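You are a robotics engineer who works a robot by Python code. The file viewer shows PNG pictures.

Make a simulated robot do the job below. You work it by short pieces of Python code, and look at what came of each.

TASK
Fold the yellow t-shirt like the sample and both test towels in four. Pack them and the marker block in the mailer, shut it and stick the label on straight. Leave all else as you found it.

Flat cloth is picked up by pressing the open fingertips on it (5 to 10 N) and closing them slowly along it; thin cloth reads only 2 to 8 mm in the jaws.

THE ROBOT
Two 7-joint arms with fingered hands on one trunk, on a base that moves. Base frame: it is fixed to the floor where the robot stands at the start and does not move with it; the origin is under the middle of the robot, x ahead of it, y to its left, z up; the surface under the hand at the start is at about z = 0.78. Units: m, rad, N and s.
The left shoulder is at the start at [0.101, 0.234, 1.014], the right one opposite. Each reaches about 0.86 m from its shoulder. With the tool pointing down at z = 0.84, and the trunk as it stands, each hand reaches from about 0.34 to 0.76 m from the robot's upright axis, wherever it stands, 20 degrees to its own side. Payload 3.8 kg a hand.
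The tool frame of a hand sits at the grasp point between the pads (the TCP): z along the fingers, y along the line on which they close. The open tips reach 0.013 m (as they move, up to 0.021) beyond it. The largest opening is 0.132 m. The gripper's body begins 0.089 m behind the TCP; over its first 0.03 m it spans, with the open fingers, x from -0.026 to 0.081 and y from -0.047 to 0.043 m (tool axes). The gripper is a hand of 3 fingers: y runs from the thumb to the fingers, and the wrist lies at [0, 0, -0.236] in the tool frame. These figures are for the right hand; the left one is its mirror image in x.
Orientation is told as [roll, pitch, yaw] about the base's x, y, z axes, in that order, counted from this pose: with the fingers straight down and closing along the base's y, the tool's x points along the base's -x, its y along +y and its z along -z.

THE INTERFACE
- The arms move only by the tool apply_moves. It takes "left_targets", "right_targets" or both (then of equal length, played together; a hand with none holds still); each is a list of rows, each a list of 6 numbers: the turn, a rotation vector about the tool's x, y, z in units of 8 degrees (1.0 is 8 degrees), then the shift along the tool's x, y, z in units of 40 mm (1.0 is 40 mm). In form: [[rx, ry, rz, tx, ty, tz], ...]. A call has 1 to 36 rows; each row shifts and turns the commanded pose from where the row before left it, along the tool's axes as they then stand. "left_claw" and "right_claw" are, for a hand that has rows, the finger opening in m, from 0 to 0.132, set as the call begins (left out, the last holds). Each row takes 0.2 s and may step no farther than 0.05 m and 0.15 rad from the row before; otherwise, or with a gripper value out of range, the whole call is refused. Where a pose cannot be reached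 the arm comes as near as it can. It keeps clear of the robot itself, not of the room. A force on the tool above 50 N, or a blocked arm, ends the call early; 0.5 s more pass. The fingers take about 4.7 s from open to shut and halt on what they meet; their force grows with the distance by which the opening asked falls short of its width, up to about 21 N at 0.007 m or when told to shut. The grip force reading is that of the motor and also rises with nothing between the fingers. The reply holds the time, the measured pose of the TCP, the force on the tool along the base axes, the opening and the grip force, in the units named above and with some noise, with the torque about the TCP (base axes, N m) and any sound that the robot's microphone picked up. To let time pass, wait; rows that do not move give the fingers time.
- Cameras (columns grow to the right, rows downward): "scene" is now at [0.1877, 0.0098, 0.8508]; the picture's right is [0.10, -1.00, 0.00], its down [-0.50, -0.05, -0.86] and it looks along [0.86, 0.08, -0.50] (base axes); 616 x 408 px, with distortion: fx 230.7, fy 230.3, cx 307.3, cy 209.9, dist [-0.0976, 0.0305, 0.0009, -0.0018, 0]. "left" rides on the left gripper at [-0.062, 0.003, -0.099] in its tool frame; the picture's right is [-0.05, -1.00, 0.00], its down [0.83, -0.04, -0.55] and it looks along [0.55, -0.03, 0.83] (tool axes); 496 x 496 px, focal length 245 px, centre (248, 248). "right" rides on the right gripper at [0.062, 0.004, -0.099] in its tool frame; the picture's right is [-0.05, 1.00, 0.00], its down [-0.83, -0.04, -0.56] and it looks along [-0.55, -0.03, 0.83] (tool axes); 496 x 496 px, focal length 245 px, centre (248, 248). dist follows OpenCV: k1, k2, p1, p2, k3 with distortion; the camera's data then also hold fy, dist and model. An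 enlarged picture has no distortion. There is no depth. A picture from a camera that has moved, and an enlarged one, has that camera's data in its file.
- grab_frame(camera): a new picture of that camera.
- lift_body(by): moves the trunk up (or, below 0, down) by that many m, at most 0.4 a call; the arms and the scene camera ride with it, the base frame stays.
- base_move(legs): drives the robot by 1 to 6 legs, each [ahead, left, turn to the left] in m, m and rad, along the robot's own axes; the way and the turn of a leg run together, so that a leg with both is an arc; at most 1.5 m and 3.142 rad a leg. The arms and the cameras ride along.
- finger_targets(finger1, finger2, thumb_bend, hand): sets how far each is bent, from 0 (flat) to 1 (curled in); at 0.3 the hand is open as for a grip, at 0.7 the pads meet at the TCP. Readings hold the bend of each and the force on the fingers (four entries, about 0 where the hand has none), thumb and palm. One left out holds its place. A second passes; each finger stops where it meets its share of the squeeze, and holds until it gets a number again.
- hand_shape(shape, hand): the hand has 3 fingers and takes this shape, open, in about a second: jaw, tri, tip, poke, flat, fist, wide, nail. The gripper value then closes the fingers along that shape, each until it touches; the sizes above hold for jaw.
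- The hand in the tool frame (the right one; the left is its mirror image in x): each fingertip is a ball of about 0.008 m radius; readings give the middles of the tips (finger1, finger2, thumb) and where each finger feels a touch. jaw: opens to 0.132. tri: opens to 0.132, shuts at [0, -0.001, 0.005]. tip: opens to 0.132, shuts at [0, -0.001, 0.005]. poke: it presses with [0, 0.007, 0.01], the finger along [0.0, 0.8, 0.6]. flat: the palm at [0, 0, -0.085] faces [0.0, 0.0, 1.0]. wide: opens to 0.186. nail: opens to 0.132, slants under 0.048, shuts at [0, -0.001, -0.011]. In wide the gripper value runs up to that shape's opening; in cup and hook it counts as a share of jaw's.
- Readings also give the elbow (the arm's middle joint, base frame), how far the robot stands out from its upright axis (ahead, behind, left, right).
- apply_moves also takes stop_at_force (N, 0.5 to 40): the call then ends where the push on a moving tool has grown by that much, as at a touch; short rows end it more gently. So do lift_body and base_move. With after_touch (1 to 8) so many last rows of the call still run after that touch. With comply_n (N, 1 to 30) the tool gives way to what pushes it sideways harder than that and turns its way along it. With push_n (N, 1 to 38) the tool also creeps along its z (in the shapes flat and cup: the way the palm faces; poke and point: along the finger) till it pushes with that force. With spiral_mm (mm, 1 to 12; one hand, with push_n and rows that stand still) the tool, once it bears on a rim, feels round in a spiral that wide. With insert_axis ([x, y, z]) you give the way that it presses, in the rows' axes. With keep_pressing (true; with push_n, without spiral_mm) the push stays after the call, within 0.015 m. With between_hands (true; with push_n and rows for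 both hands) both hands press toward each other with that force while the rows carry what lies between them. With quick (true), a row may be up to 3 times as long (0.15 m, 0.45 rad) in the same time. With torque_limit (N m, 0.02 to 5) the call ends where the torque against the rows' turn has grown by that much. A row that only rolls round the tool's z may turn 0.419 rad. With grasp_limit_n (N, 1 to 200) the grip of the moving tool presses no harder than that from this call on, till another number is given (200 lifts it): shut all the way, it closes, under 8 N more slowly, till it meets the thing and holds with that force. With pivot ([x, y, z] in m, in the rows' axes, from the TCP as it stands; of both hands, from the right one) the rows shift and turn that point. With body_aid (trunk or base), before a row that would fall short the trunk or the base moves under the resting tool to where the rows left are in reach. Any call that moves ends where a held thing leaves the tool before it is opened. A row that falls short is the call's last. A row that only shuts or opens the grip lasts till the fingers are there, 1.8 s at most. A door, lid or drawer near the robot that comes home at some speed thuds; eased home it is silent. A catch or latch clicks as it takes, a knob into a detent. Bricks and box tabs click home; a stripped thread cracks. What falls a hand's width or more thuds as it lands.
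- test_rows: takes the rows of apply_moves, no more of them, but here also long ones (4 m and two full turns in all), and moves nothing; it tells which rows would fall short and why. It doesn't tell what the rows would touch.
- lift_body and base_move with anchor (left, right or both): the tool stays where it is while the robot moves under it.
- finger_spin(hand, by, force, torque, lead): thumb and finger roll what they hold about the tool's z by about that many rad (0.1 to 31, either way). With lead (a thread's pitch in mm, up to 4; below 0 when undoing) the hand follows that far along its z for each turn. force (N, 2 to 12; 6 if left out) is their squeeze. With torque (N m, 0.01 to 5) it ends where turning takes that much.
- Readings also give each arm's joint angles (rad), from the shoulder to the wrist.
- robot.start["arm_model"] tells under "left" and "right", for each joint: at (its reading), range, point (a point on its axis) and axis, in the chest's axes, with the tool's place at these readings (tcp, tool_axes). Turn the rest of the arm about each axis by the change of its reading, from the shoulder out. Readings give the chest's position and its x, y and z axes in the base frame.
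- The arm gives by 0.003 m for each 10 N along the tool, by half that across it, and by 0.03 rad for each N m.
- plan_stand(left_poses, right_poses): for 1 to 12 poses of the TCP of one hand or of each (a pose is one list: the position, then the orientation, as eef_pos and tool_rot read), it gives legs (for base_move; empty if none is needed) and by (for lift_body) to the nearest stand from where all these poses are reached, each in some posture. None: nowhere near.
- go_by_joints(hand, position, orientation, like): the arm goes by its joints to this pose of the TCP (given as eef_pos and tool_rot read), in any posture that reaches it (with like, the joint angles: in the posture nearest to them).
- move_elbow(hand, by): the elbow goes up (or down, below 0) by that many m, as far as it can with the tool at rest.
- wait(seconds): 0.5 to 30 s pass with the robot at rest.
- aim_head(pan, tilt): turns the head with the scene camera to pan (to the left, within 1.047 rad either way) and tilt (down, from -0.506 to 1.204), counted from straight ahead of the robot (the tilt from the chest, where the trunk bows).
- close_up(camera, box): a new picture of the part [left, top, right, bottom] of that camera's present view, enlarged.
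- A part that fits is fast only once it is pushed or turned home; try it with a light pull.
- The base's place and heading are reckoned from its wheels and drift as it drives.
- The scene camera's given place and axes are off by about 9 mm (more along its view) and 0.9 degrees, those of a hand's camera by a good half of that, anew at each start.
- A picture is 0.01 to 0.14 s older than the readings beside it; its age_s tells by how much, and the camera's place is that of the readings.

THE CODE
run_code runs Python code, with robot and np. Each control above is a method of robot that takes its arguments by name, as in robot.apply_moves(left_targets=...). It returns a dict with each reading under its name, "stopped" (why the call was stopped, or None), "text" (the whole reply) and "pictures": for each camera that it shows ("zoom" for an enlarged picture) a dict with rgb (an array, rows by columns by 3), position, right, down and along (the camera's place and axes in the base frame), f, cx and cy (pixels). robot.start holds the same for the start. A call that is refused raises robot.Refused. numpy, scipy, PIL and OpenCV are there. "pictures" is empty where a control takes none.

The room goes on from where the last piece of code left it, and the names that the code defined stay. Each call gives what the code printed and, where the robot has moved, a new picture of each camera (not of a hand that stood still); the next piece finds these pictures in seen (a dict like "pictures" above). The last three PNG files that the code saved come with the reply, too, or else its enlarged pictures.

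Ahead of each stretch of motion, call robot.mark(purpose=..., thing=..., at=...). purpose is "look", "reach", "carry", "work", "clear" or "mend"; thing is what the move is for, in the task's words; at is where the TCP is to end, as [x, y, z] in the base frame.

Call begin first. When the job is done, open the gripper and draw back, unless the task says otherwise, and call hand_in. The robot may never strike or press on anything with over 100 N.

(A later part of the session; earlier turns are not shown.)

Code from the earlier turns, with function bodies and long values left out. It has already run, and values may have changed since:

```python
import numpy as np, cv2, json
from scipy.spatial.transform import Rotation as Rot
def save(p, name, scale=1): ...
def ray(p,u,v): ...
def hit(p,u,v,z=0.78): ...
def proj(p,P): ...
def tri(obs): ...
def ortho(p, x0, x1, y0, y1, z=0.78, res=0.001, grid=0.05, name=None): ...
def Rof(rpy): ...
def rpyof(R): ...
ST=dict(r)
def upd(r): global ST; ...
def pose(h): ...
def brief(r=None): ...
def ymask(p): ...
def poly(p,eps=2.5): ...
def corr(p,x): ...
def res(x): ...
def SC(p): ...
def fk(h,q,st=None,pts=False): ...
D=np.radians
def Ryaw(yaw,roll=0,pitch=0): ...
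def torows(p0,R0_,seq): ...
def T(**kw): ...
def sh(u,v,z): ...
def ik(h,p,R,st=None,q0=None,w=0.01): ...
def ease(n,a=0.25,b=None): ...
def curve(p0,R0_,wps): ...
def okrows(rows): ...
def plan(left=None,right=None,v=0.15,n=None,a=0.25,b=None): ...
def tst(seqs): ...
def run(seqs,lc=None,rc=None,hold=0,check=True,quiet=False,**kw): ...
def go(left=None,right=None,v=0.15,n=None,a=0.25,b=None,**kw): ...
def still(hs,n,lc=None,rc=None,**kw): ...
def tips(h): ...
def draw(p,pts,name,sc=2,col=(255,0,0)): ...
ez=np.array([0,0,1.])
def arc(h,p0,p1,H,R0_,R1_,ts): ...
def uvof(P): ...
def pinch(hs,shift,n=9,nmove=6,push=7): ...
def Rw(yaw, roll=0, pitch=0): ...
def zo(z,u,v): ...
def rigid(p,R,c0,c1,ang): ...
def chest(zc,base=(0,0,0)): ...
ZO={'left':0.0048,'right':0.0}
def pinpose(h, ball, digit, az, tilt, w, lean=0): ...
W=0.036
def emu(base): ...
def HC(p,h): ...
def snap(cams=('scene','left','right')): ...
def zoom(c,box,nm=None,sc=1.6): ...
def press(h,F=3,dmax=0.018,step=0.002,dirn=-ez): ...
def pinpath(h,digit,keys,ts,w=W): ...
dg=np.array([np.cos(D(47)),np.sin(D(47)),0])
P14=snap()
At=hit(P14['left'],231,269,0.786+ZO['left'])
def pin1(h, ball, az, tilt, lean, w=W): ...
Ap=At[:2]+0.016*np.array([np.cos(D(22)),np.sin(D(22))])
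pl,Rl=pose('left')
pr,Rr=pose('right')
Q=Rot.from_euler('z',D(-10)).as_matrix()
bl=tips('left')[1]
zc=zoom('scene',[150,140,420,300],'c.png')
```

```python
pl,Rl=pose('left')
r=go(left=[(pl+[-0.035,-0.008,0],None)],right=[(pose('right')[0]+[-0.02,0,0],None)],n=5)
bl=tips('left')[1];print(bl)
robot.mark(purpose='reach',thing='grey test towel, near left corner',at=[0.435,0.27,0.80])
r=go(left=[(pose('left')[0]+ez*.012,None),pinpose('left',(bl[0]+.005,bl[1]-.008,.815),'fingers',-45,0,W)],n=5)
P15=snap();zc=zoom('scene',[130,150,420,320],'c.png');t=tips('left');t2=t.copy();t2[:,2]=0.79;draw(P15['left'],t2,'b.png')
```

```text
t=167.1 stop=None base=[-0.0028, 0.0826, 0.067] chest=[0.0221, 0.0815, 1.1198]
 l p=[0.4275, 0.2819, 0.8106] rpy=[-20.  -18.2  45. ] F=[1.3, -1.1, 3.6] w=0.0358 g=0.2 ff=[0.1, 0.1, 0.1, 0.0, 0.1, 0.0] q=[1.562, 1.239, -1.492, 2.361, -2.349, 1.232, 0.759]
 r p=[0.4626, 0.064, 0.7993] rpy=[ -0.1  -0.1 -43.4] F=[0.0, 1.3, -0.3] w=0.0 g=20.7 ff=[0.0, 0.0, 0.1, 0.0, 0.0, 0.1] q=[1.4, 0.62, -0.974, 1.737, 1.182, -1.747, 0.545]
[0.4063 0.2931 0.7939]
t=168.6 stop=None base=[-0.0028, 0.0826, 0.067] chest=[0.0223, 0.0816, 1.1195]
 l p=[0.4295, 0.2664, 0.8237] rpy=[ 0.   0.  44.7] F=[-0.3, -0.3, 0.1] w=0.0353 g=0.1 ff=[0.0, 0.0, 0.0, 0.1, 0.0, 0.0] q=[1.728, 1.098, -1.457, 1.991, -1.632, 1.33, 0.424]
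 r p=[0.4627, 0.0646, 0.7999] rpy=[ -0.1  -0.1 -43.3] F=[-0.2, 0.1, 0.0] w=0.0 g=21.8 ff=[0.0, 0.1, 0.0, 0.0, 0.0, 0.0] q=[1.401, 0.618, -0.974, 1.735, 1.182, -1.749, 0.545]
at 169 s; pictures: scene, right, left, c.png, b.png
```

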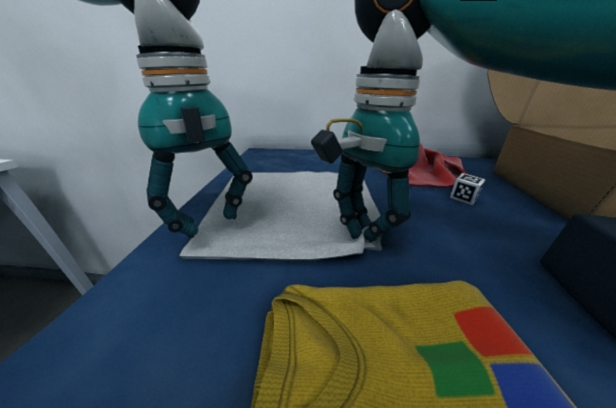

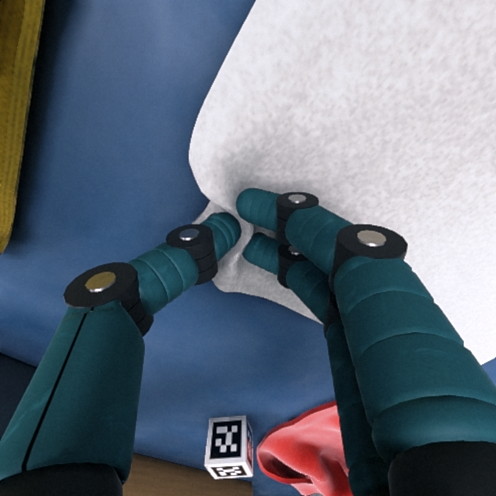

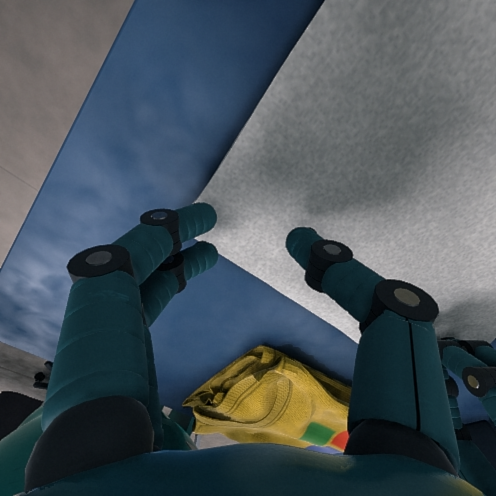

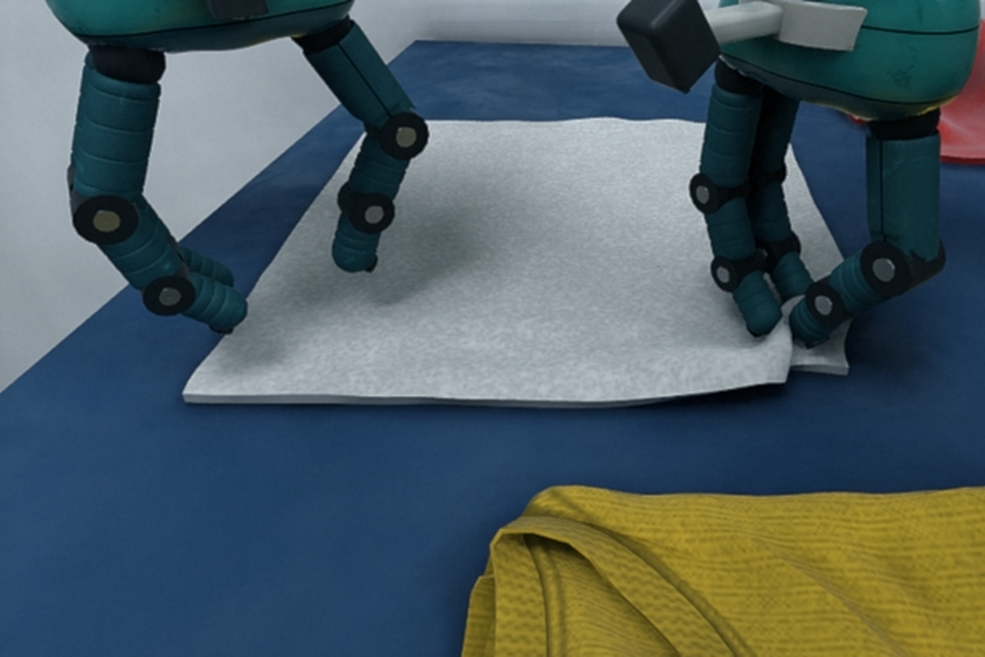

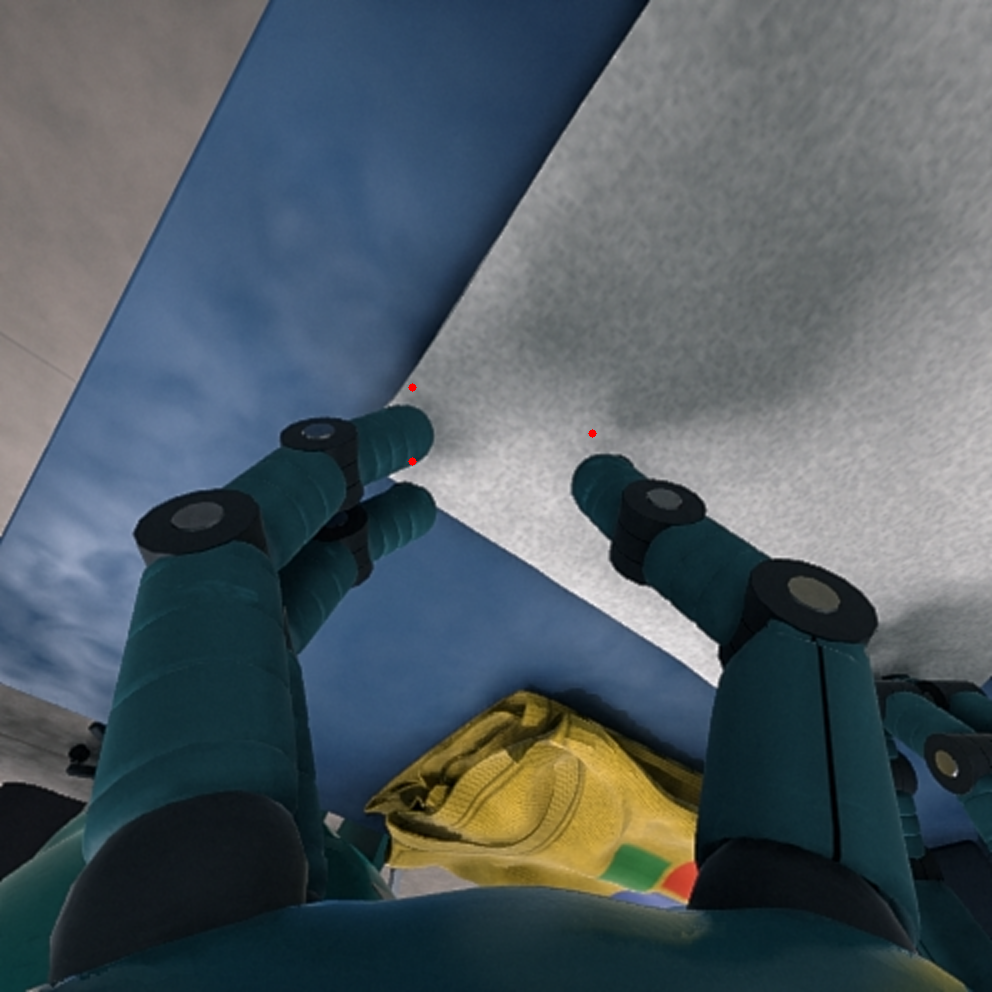

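```python
def isect(a,b,c,d):
    a,b,c,d=[np.array(x)[:2] for x in(a,b,c,d)];t=np.linalg.solve(np.stack([b-a,c-d],1),c-a);return a+t[0]*(b-a)
zl_=0.786+ZO['left'];Lc=P15['left']
At=isect(hit(Lc,325,1,zl_),hit(Lc,205,188,zl_),hit(Lc,222,256,zl_),hit(Lc,356,341,zl_));print('A',At,hit(Lc,325,1,zl_),hit(Lc,356,341,zl_))
print('scene A',hit(*zo(zc,184,396),0.786),'D',hit(*zo(zc,362,120),0.786),'far edge',hit(*zo(zc,700,122),0.786),'B',hit(*zo(zc,848,366),0.786),'right edge',hit(*zo(zc,795,150),0.786))
dl=np.array([np.cos(D(-43)),np.sin(D(-43)),0]);f=np.array([*At,0])+dl*0.026
r=go(left=[pinpose('left',(f[0],f[1],.795),'fingers',-43,0,W)],n=4)
pinch(['left'],{'left':dl*0.012},n=10,nmove=6,push=6)
zl=zoom('left',[130,130,370,370],'a.png',1.4)
```

```text
A [0.3909 0.2891] [0.511  0.3149 0.7908] [0.4168 0.1169 0.7908]
scene A [0.3822 0.2872 0.786 ] D [0.6535 0.3484 0.786 ] far edge [0.6914 0.117  0.786 ] B [0.4438 0.0415 0.786 ] right edge [0.6543 0.0542 0.786 ]
t=169.7 stop=None base=[-0.0028, 0.0826, 0.067] chest=[0.0224, 0.0815, 1.1194]
 l p=[0.429, 0.2533, 0.8049] rpy=[ 0.1  0.1 47. ] F=[-0.3, -0.1, 0.2] w=0.0353 g=0.0 ff=[0.0, 0.0, 0.0, 0.0, 0.0, 0.0] q=[1.703, 1.044, -1.471, 1.967, -1.67, 1.314, 0.492]
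 r p=[0.4627, 0.0644, 0.7997] rpy=[ -0.1  -0.1 -43.3] F=[0.0, 0.1, 0.0] w=0.0 g=20.8 ff=[0.1, 0.1, 0.1, 0.0, 0.1, 0.0] q=[1.401, 0.618, -0.974, 1.735, 1.182, -1.749, 0.545]
t=170.8 stop=None base=[-0.0029, 0.0826, 0.067] chest=[0.022, 0.0815, 1.1195]
 l p=[0.4289, 0.2533, 0.7996] rpy=[ 0.1  0.1 47. ] F=[-0.9, 0.2, 5.3] w=0.0365 g=0.1 ff=[0.0, 0.0, 0.1, 0.1, 0.0, 0.0] q=[1.695, 1.038, -1.475, 1.962, -1.681, 1.309, 0.494]
 r p=[0.4625, 0.0644, 0.7997] rpy=[ -0.1  -0.1 -43.3] F=[-0.1, 0.2, -0.1] w=0.0 g=21.4 ff=[0.0, 0.0, 0.1, 0.1, 0.0, 0.2] q=[1.401, 0.618, -0.974, 1.735, 1.182, -1.747, 0.543]
t=173.3 stop=None base=[-0.0028, 0.0825, 0.067] chest=[0.0222, 0.0814, 1.1194]
 l p=[0.4388, 0.2445, 0.8004] rpy=[-0.1  0.1 47.1] F=[-0.2, -0.7, 5.3] w=0.0 g=21.2 ff=[0.0, 0.1, 0.0, 0.1, 0.1, 0.0] q=[1.703, 1.005, -1.47, 1.92, -1.674, 1.314, 0.483]
 r p=[0.4625, 0.0644, 0.7997] rpy=[ -0.1  -0.1 -43.3] F=[0.0, 0.6, -0.1] w=0.0 g=21.5 ff=[0.1, 0.1, 0.0, 0.0, 0.0, 0.1] q=[1.401, 0.618, -0.974, 1.735, 1.182, -1.749, 0.545]
left [[-0.0126, 0.0072, 0.0065], [0.0126, 0.004, 0.005], [-0.0007, -0.0079, 0.005]]
at 173 s; pictures: scene, left, a.png
```

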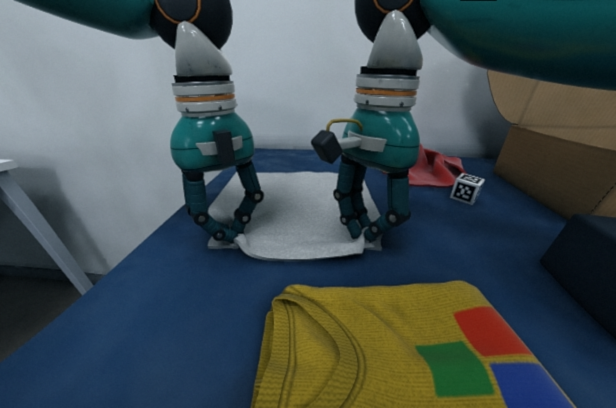

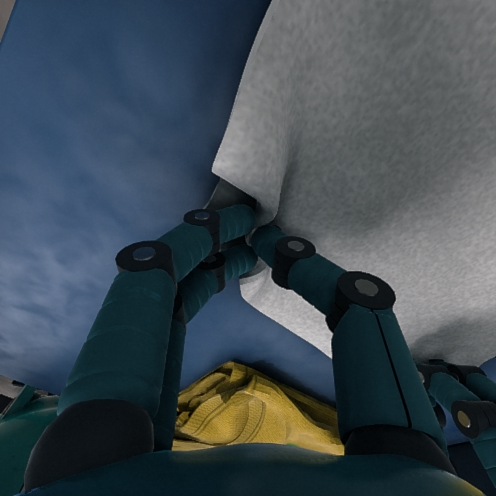

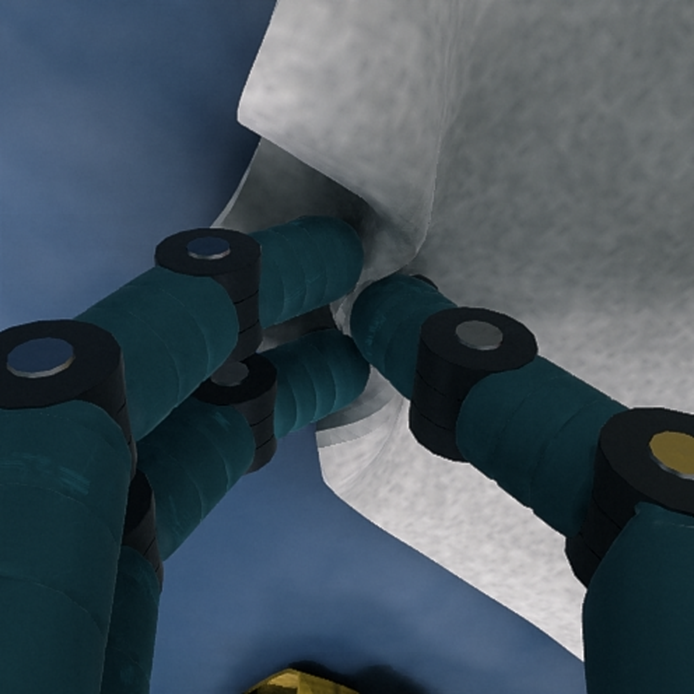

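```python
def Rp(R,pitch): return Rot.from_euler('y',D(pitch)).as_matrix()@R
def pair(xc,yc,z,half,pitch,ang=4):
    e=np.array([-np.sin(D(ang)),np.cos(D(ang)),0]);c=np.array([xc,yc,z])
    return (c+e*half+ez*ZO['left'],Rp(Ryaw(45+ang),pitch)),(c-e*half,Rp(Ryaw(-45+ang),pitch))
K=[pair(0.455,0.16,0.85,0.092,-3,6),pair(0.455,0.185,0.95,0.093,-12),pair(0.43,0.20,1.03,0.093,-20),pair(0.41,0.20,1.05,0.093,-22)]
robot.mark(purpose='work',thing='grey test towel, fold in half',at=list(K[-1][0][0]))
r=go(left=[k[0] for k in K],right=[k[1] for k in K],n=15)
P16=snap();zc=zoom('scene',[100,0,460,300],'c.png')
```

```text
t=176.9 stop=None base=[-0.0028, 0.0826, 0.067] chest=[0.0225, 0.0816, 1.1195]
 l p=[0.4031, 0.2917, 1.0539] rpy=[-16.6 -14.4  50.9] F=[0.1, -1.5, 0.1] w=0.0 g=21.5 ff=[0.1, 0.0, 0.1, 0.1, 0.0, 0.0] q=[2.093, 1.436, -1.173, 2.33, -1.447, 1.543, 0.607]
 r p=[0.4163, 0.1069, 1.0496] rpy=[ 14.7 -16.2 -43. ] F=[-0.2, 1.0, -0.2] w=0.0 g=20.9 ff=[0.0, 0.0, 0.0, 0.1, 0.0, 0.0] q=[2.187, 0.757, -1.183, 2.028, 1.592, -1.723, 0.963]
at 178 s; pictures: scene, right, left, c.png
```

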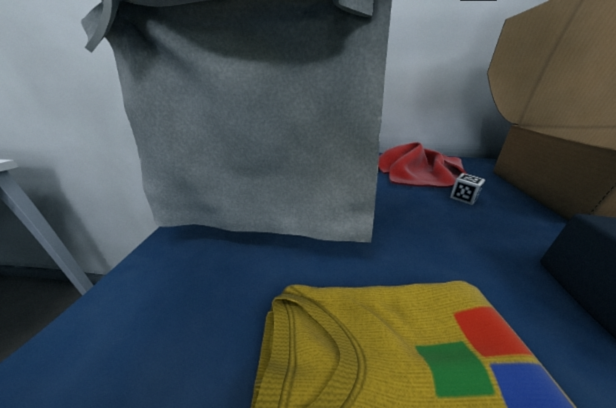

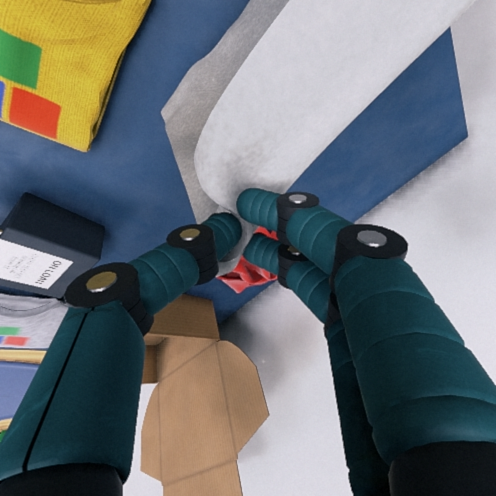

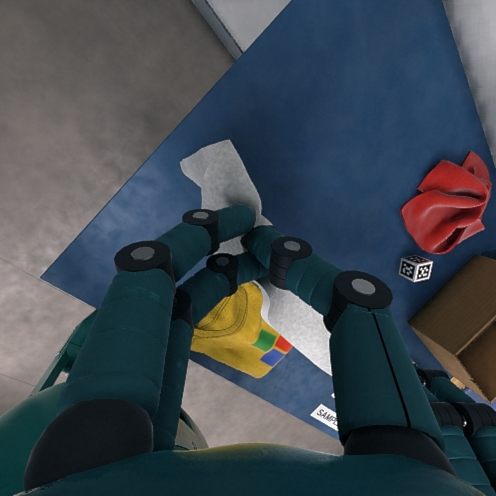

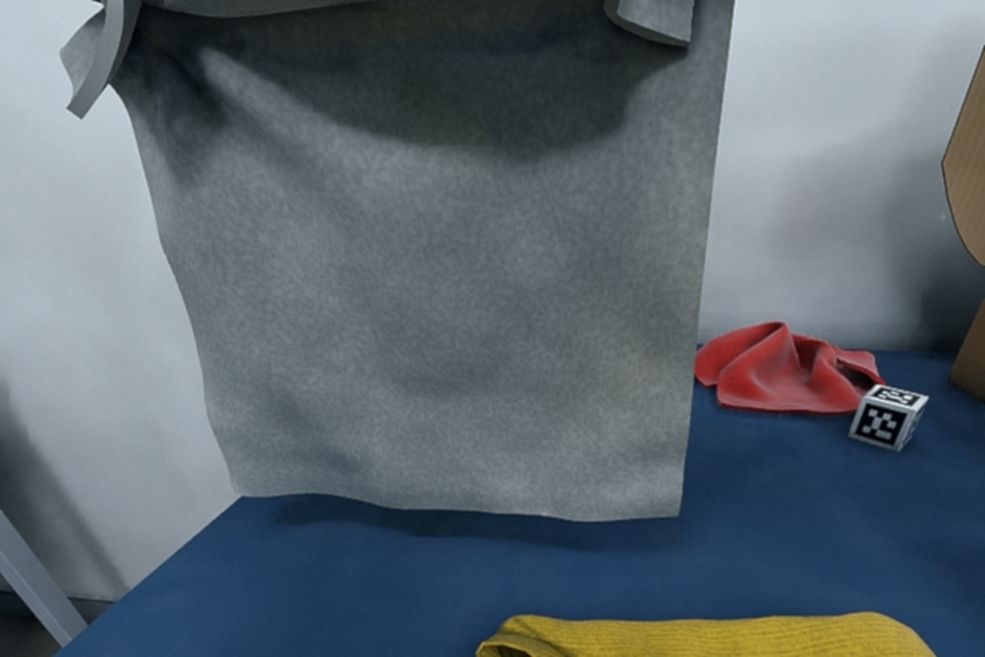

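```python
print('BR',tri([zo(zc,680,516),(P16['right'],161,111)]))
print('BL',tri([zo(zc,238,496),(P16['left'],181,163)]),tri([zo(zc,238,496),(P16['left'],230,140)]))
print(hit(*zo(zc,275,518),0.781),hit(*zo(zc,660,547),0.781))
```

```text
BR (array([0.4079, 0.0637, 0.8289]), [1.8009122628964511, 1.3986737111853635])
BL (array([0.4102, 0.3329, 0.8074]), [1.2463114020180557, 0.8518546503737098]) (array([0.4512, 0.3305, 0.8043]), [35.36035205231019, 26.339478490231727])
[0.4224 0.326  0.781 ] [0.4389 0.0661 0.781 ]
at 178 s; pictures: none, as the robot has not moved
```

```python
def pair2(xc,yc,z,half,pitch,dzl=0,dxl=0,ang=4):
    l,r_=pair(xc,yc,z,half,pitch,ang);return (l[0]+[dxl,0,dzl],l[1]),r_
K=[pair2(0.412,0.20,1.012,0.092,-19,.013),pair2(0.435,0.202,0.985,0.092,-16,.014),pair2(0.49,0.206,0.935,0.092,-12,.014),pair2(0.548,0.21,0.888,0.092,-9,.014)]
r=go(left=[k[0] for k in K],right=[k[1] for k in K],n=13)
P16=snap();zc=zoom('scene',[130,100,430,300],'c.png')
```

```text
t=185.2 stop=None base=[-0.0028, 0.0825, 0.067] chest=[0.0221, 0.0817, 1.1204]
 l p=[0.5424, 0.3023, 0.9062] rpy=[-6.9 -5.7 49.6] F=[-0.4, -1.1, 0.1] w=0.0 g=21.1 ff=[0.1, 0.1, 0.1, 0.0, 0.1, 0.0] q=[1.824, 1.108, -1.356, 1.698, -1.593, 1.388, 0.227]
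 r p=[0.5561, 0.1172, 0.8887] rpy=[  6.   -7.2 -41.5] F=[-0.1, 0.9, -0.1] w=0.0 g=21.3 ff=[0.1, 0.0, 0.1, 0.0, 0.0, 0.1] q=[1.897, 0.599, -1.344, 1.417, 1.447, -1.478, 0.452]
at 187 s; pictures: scene, right, left, c.png
```

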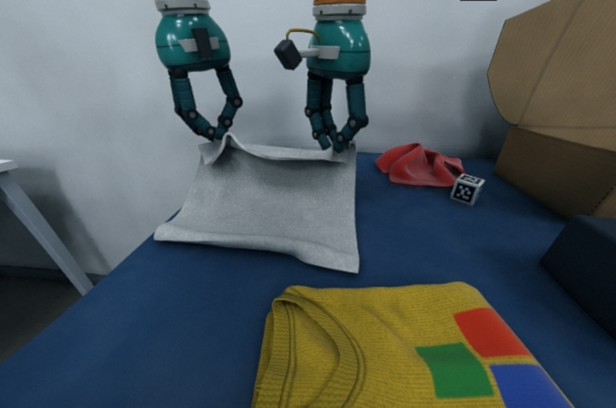

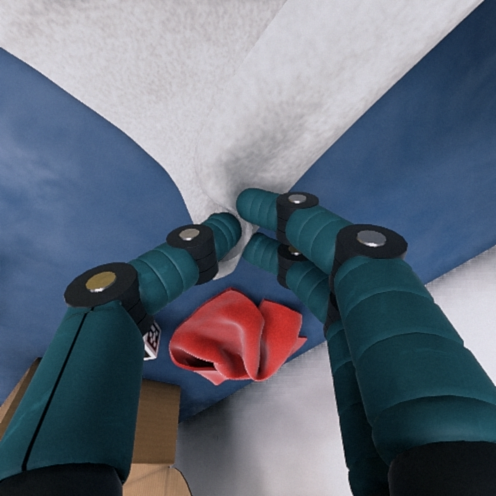

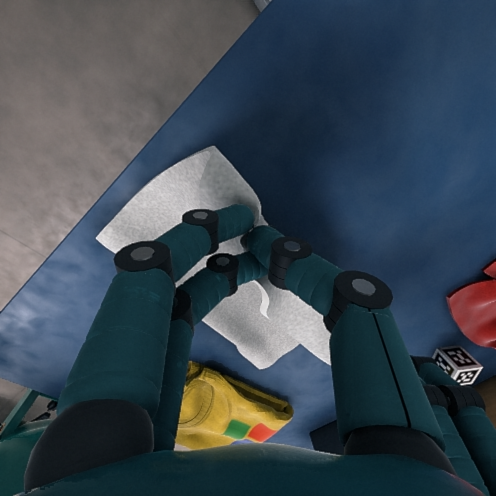

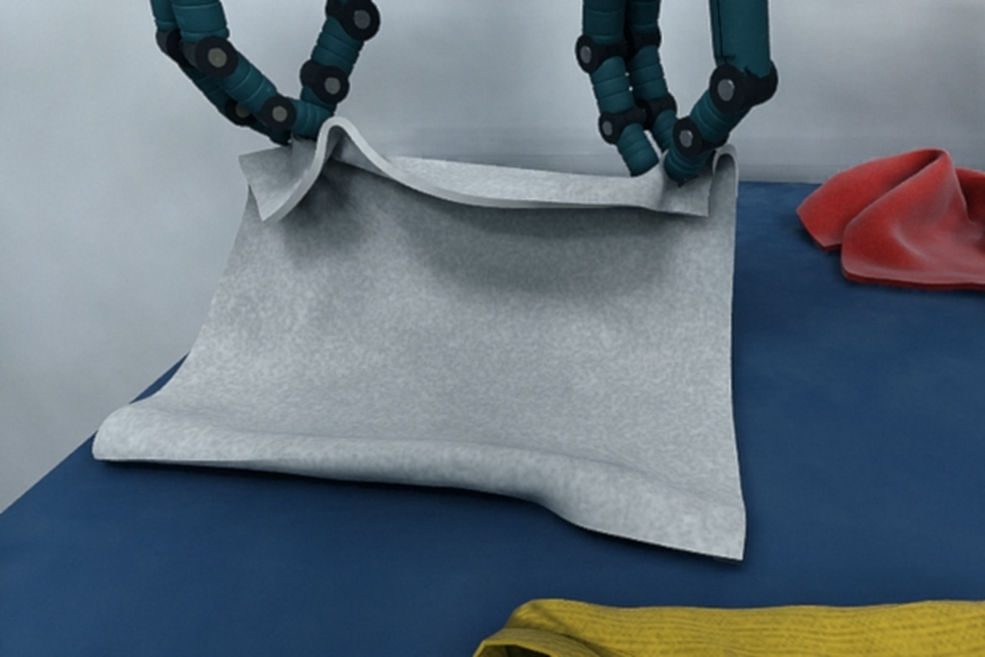

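```python
robot.mark(purpose='mend',thing='grey test towel, curled edge',at=[0.60,0.305,0.915])
K=[pair2(0.575,0.208,0.905,0.092,-11,.018,0.0),pair2(0.61,0.208,0.90,0.092,-14,.016,0.0)]
r=go(left=[k[0] for k in K],right=[k[1] for k in K],n=6)
P16=snap();zc=zoom('scene',[130,100,430,300],'c.png')
```

```text
t=189.0 stop=None base=[-0.0028, 0.0826, 0.067] chest=[0.022, 0.0817, 1.1204]
 l p=[0.6029, 0.2995, 0.9208] rpy=[-10.7  -9.2  49.7] F=[-0.3, -0.7, -0.1] w=0.0 g=20.4 ff=[0.0, 0.0, 0.0, 0.1, 0.0, 0.0] q=[1.848, 1.014, -1.344, 1.497, -1.648, 1.358, 0.124]
 r p=[0.6158, 0.1165, 0.9001] rpy=[  9.5 -10.4 -42. ] F=[-0.2, 0.5, 0.0] w=0.0 g=20.8 ff=[0.1, 0.1, 0.1, 0.1, 0.1, 0.0] q=[1.915, 0.55, -1.339, 1.215, 1.391, -1.433, 0.309]
at 190 s; pictures: scene, right, left, c.png
```

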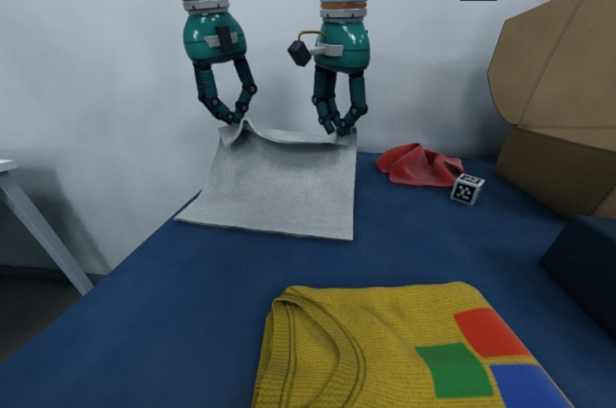

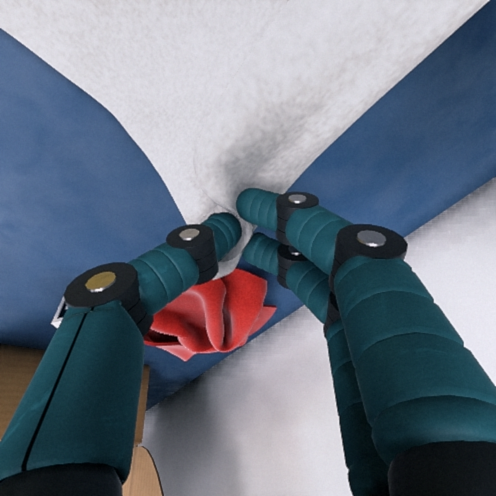

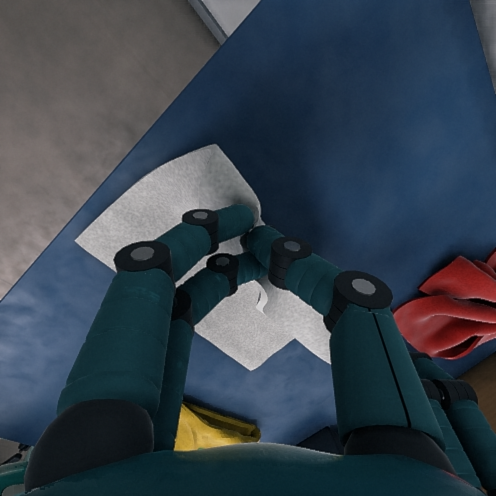

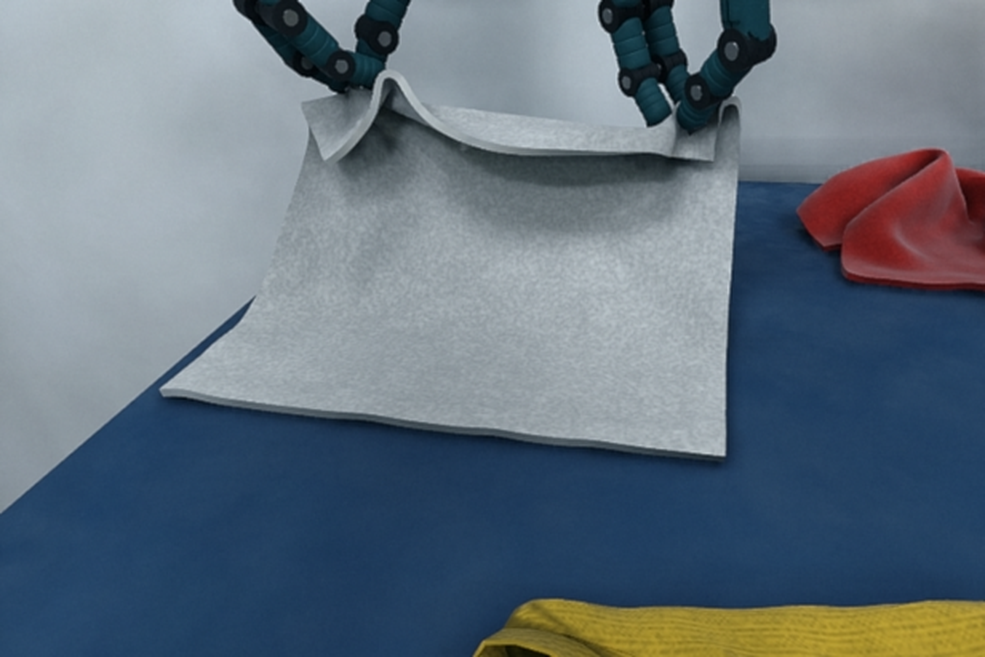

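```python
BL=tri([zo(zc,161,389),(P16['left'],75,241)]);BR=tri([zo(zc,726,456),(P16['left'],251,371)]);print(BL,BR)
print(hit(*zo(zc,161,389),0.786),hit(P16['left'],75,241,0.79),hit(*zo(zc,726,456),0.786),hit(P16['left'],251,371,0.79))
bl=hit(P16['left'],75,241,0.79);br=(hit(*zo(zc,726,456),0.786)+hit(P16['left'],251,371,0.79))/2
ew=(bl-br)*[1,1,0];Wd=np.linalg.norm(ew);ew/=Wd;el=np.array([ew[1],-ew[0],0]);ang=np.degrees(np.arctan2(el[1],el[0]));print(Wd,ang)
pl,Rl=pose('left');pr,Rr=pose('right');print((pl-bl)@ew,(pr-br)@ew,(pl-bl)@el,(pr-br)@el)
tl=bl+el*0.04-ew*0.047;tl[2]=0.818;tr_=br+el*0.046+ew*0.043;tr_[2]=0.813
print(tl,tr_,np.linalg.norm(tl-tr_))
```

```text
(array([0.4634, 0.3565, 0.7836]), [2.3482587758440148, 2.1079882769764318]) (array([0.4603, 0.0774, 0.783 ]), [0.7721808316476725, 0.3602397707677238])
[0.4601 0.3552 0.786 ] [0.4686 0.3551 0.79  ] [0.4558 0.0781 0.786 ] [0.4648 0.0845 0.79  ]
0.27389048501460733 -1.7393876746751413
-0.05145949769708275 0.03990686681087878 0.13590180197373142 0.15435052640864674
[0.5072 0.3069 0.818 ] [0.5076 0.1229 0.813 ] 0.1840562698712204
at 190 s; pictures: none, as the robot has not moved
```

```python
robot.mark(purpose='work',thing='grey test towel, fold in half',at=list(tl))
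def mid(p0,p1,f,dz): return p0+(p1-p0)*f+ez*dz
r=go(left=[(mid(pl,tl,.35,.002),Rp(Ryaw(47),-10)),(mid(pl,tl,.72,-.002),Rp(Ryaw(45),-4)),(tl,Ryaw(44))],right=[(mid(pr,tr_,.35,.004),Rp(Ryaw(-43),-10)),(mid(pr,tr_,.72,0),Rp(Ryaw(-45),-4)),(tr_,Ryaw(-46))],n=11)
P17=snap();zc=zoom('scene',[140,130,420,290],'c.png')
```

```text
t=193.7 stop=None base=[-0.0028, 0.0826, 0.067] chest=[0.0225, 0.0817, 1.119]
 l p=[0.5068, 0.3067, 0.8178] rpy=[-0.1  0.1 44. ] F=[-0.2, -0.9, 0.2] w=0.0 g=20.7 ff=[0.0, 0.1, 0.0, 0.0, 0.0, 0.0] q=[1.702, 1.059, -1.424, 1.667, -1.58, 1.339, 0.113]
 r p=[0.5069, 0.1226, 0.8137] rpy=[ -0.3   0.2 -45.8] F=[0.0, 0.5, -0.2] w=0.0 g=21.3 ff=[0.0, 0.1, 0.0, 0.0, 0.1, 0.0] q=[1.77, 0.546, -1.358, 1.415, 1.485, -1.452, 0.545]
at 195 s; pictures: scene, right, left, c.png
```

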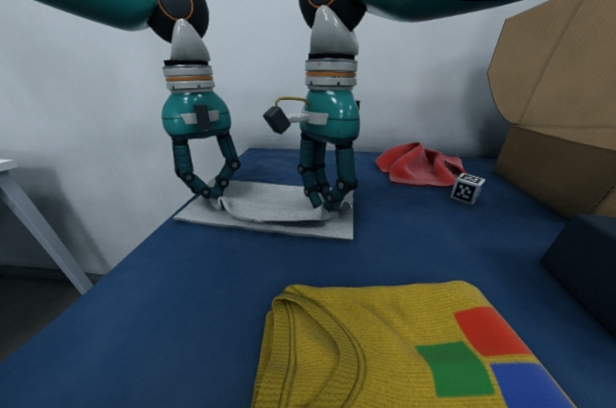

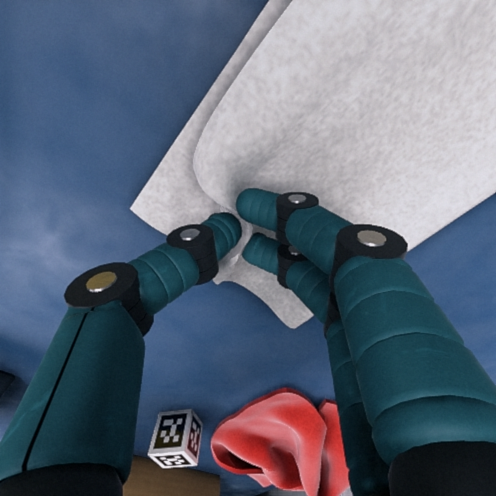

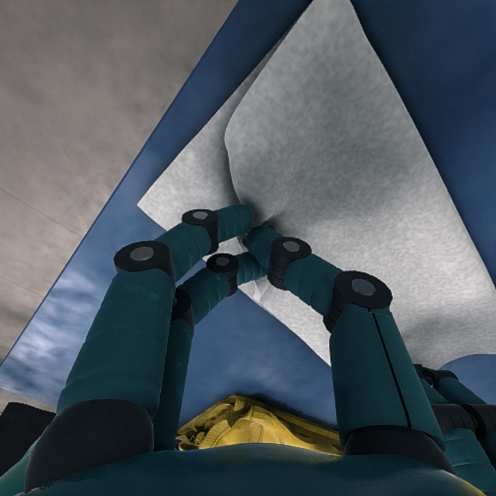

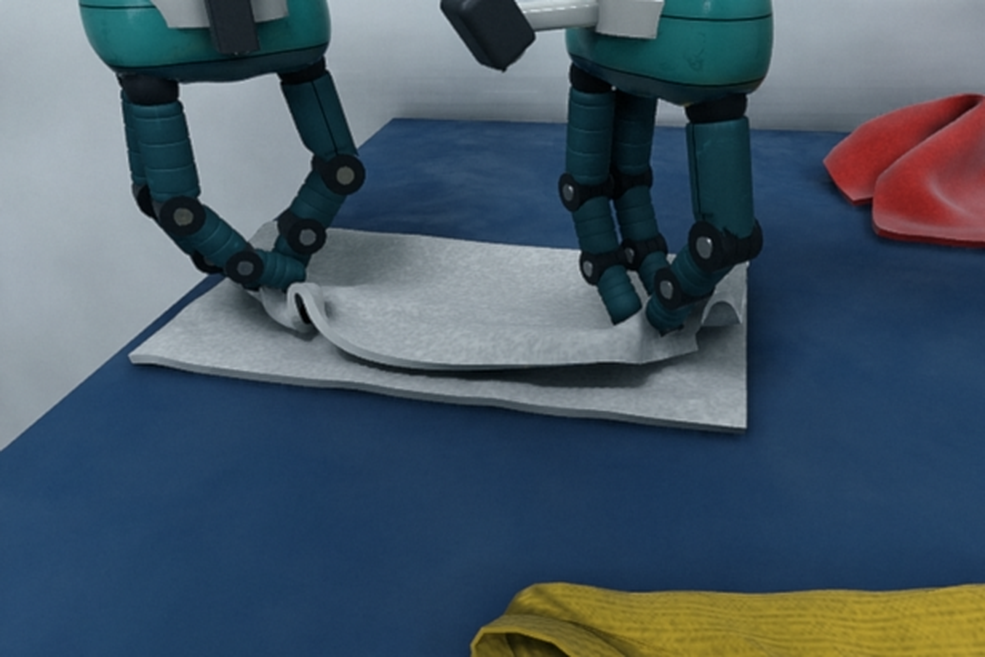

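```python
z1=zoom('scene',[185,175,255,230],'a.png');z2=zoom('scene',[295,180,365,240],'b.png');z3=zoom('left',[170,170,330,330],'c.png');print(ST['left_fingertips'])
```

```text
[[-0.0116, 0.0084, 0.0061], [0.0109, -0.0043, 0.0007], [-0.0006, -0.0057, 0.004]]
at 200 s; pictures: a.png, b.png, c.png
```

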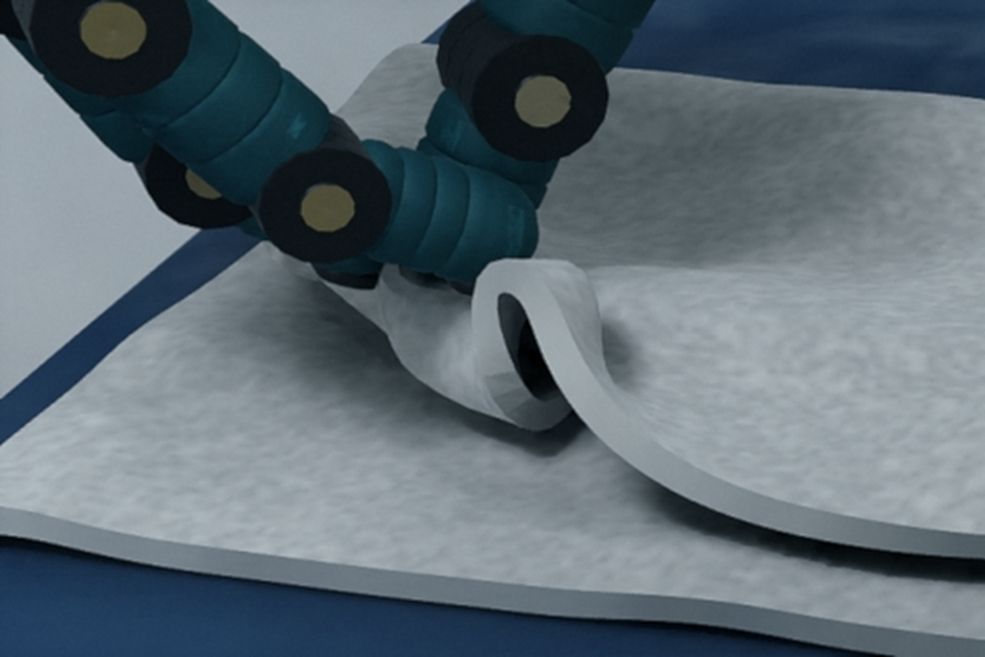

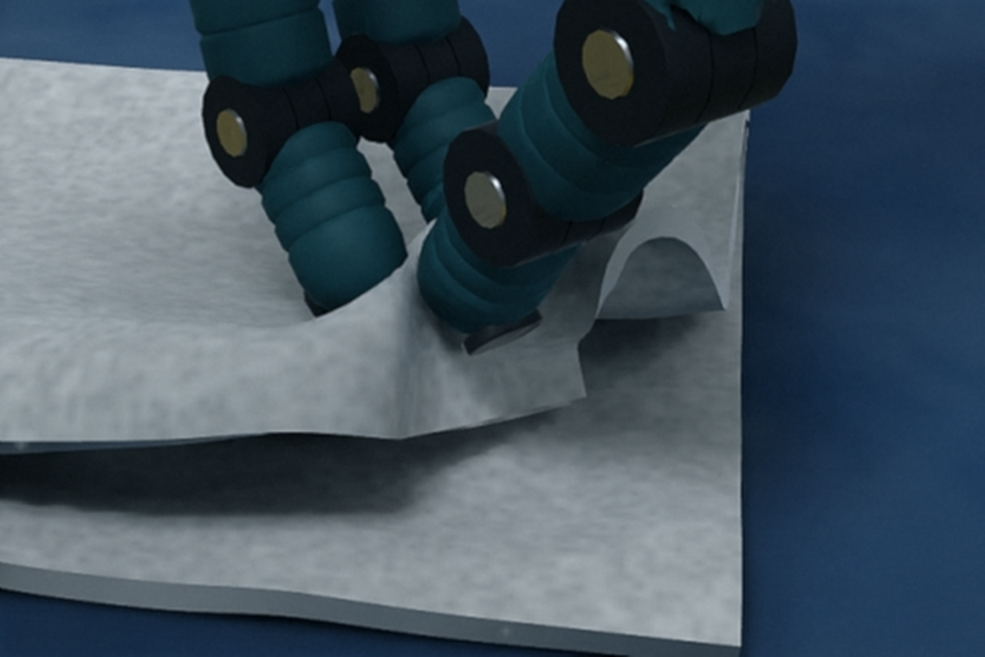

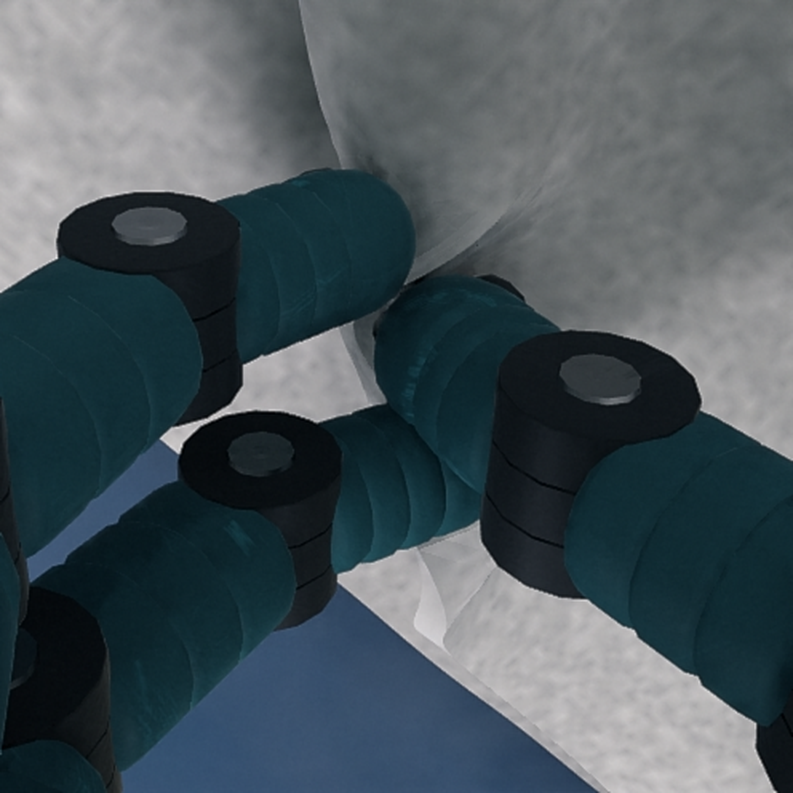

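```python
pl,Rl=pose('left');dl=np.array([np.cos(D(-46)),np.sin(D(-46)),0]);nl=np.cross(ez,dl)
Rt=lambda a:Rot.from_rotvec(nl*D(a)).as_matrix()@Rl
print(Rt(28)[:,2])
robot.mark(purpose='mend',thing='grey test towel, tucked corner',at=list(pl+ez*.02))
r=go(left=[(pl+ez*.022+[-.003,0,0],Rt(15)),(pl+ez*.02+[-.004,0,0],Rt(28))],n=6)
z1=zoom('scene',[175,160,265,235],'a.png')
```

```text
[-0.3263  0.335  -0.8839]
t=202.4 stop=None base=[-0.0028, 0.0826, 0.067] chest=[0.0225, 0.0819, 1.119]
 l p=[0.5023, 0.3061, 0.8378] rpy=[28.2  0.1 43.8] F=[-0.6, -2.3, -0.2] w=0.0 g=20.9 ff=[0.0, 0.0, 0.1, 0.1, 0.0, 0.0] q=[1.836, 0.714, -1.548, 1.218, -1.463, 1.801, 0.01]
 r p=[0.507, 0.1232, 0.8139] rpy=[ -0.3   0.2 -45.7] F=[-0.2, 1.6, 0.0] w=0.0 g=20.6 ff=[0.0, 0.0, 0.1, 0.1, 0.0, 0.0] q=[1.772, 0.545, -1.358, 1.414, 1.485, -1.454, 0.545]
at 203 s; pictures: scene, left, a.png
```

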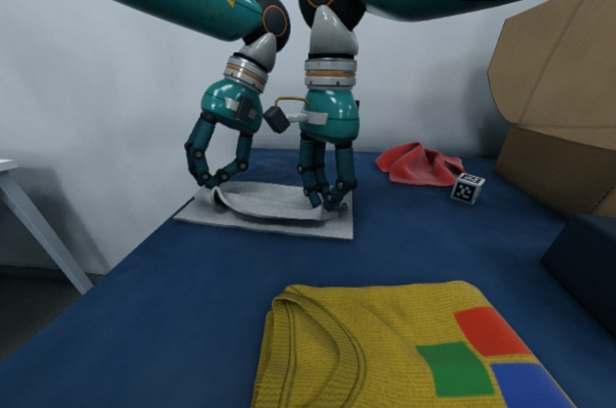

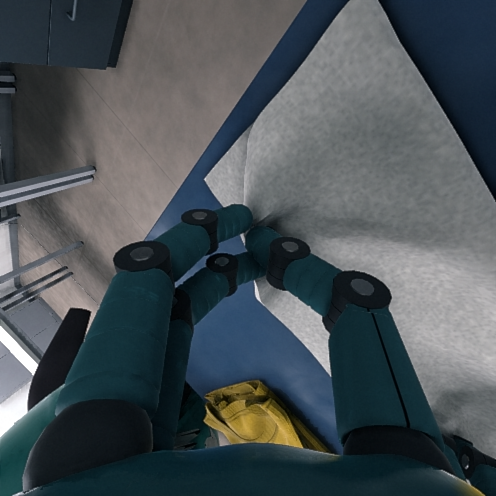

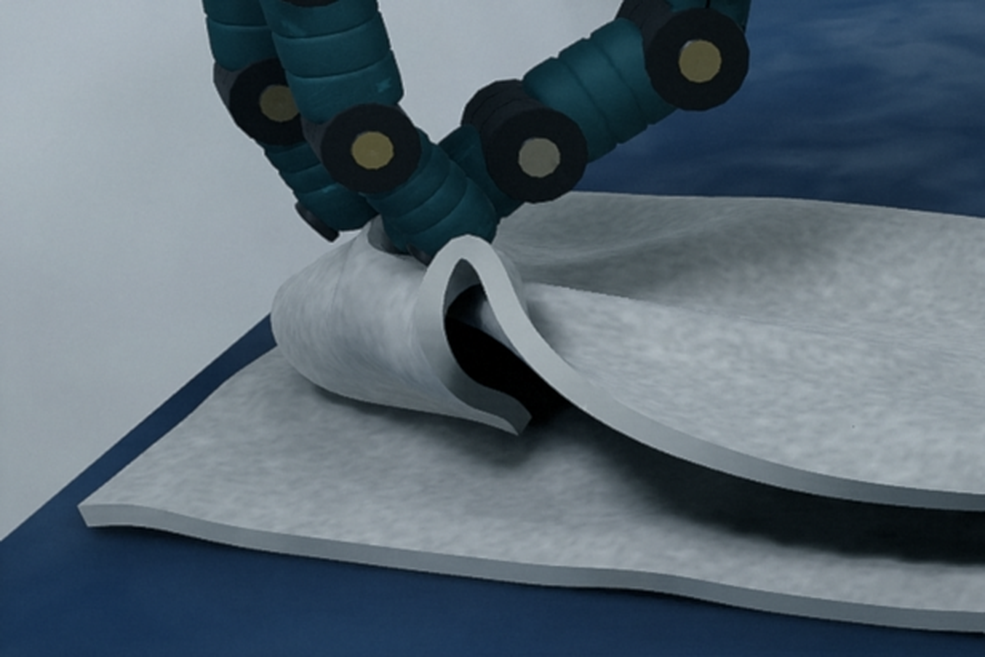

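```python
p1,R1=pose('left')
r=go(left=[(p1+ez*.022+[0.002,-0.006,0],Rt(32))],n=4)
z1=zoom('scene',[175,150,275,235],'a.png')
```

```text
t=208.0 stop=None base=[-0.0028, 0.0826, 0.067] chest=[0.0224, 0.0817, 1.1193]
 l p=[0.5053, 0.3006, 0.8601] rpy=[31.7 -0.1 44.3] F=[-0.6, -1.6, -0.4] w=0.0 g=20.9 ff=[0.1, 0.0, 0.0, 0.1, 0.0, 0.0] q=[1.934, 0.66, -1.67, 1.136, -1.353, 1.824, -0.021]
 r p=[0.507, 0.1229, 0.8136] rpy=[ -0.3   0.3 -45.7] F=[-0.2, 1.3, 0.1] w=0.0 g=20.7 ff=[0.0, 0.1, 0.0, 0.0, 0.0, 0.1] q=[1.77, 0.545, -1.358, 1.412, 1.485, -1.452, 0.543]
at 208 s; pictures: scene, left, a.png
```

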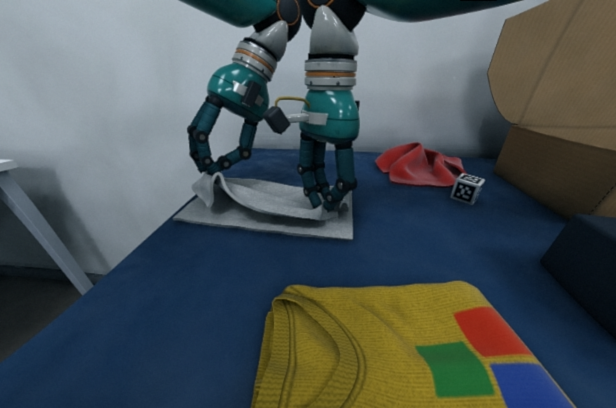

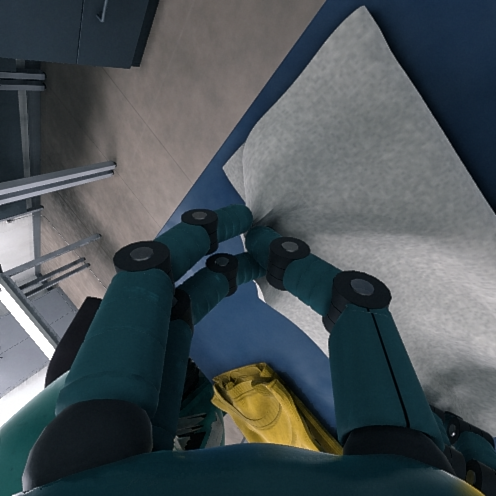

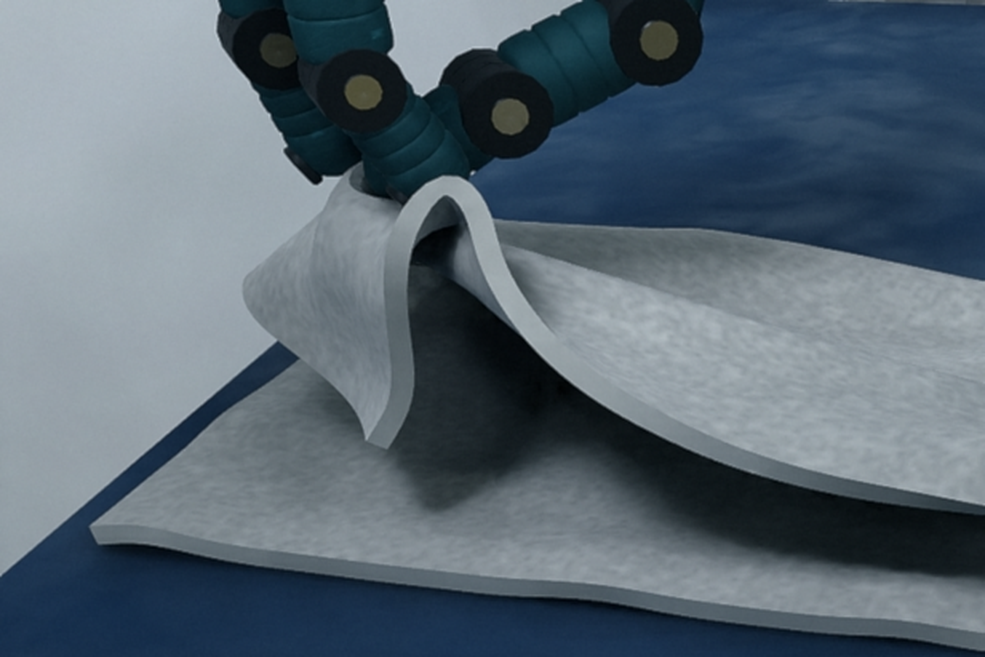

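```python
p1,R1=pose('left');pr,Rr=pose('right')
robot.mark(purpose='clear',thing='grey test towel',at=list(pr+ez*.05))
r=go(left=[(p1+[0.002,0,-0.008],Rt(30))],n=5,lc=0.03,quiet=True)
z1=zoom('scene',[150,150,380,270],'a.png')
r=go(left=[(p1+[0,0,0.005],Rt(15))],right=[(pr-ez*.004,None)],n=6,rc=0.036,lc=0.036)
z1=zoom('scene',[150,150,380,270],'b.png')
```

```text
t=211.9 stop=None base=[-0.0028, 0.0826, 0.067] chest=[0.0224, 0.0818, 1.1193]
 l p=[0.5055, 0.3005, 0.8651] rpy=[14.4  0.  43.9] F=[-0.2, -0.2, 0.3] w=0.0365 g=0.0 ff=[0.1, 0.1, 0.0, 0.1, 0.0, 0.1] q=[1.916, 0.906, -1.578, 1.473, -1.396, 1.576, 0.077]
 r p=[0.5071, 0.1224, 0.8098] rpy=[ -0.3   0.2 -45.7] F=[-0.2, 0.0, -0.2] w=0.0371 g=0.1 ff=[0.0, 0.1, 0.1, 0.0, 0.0, 0.1] q=[1.765, 0.543, -1.361, 1.408, 1.48, -1.449, 0.541]
at 212 s; pictures: scene, right, left, a.png, b.png
```

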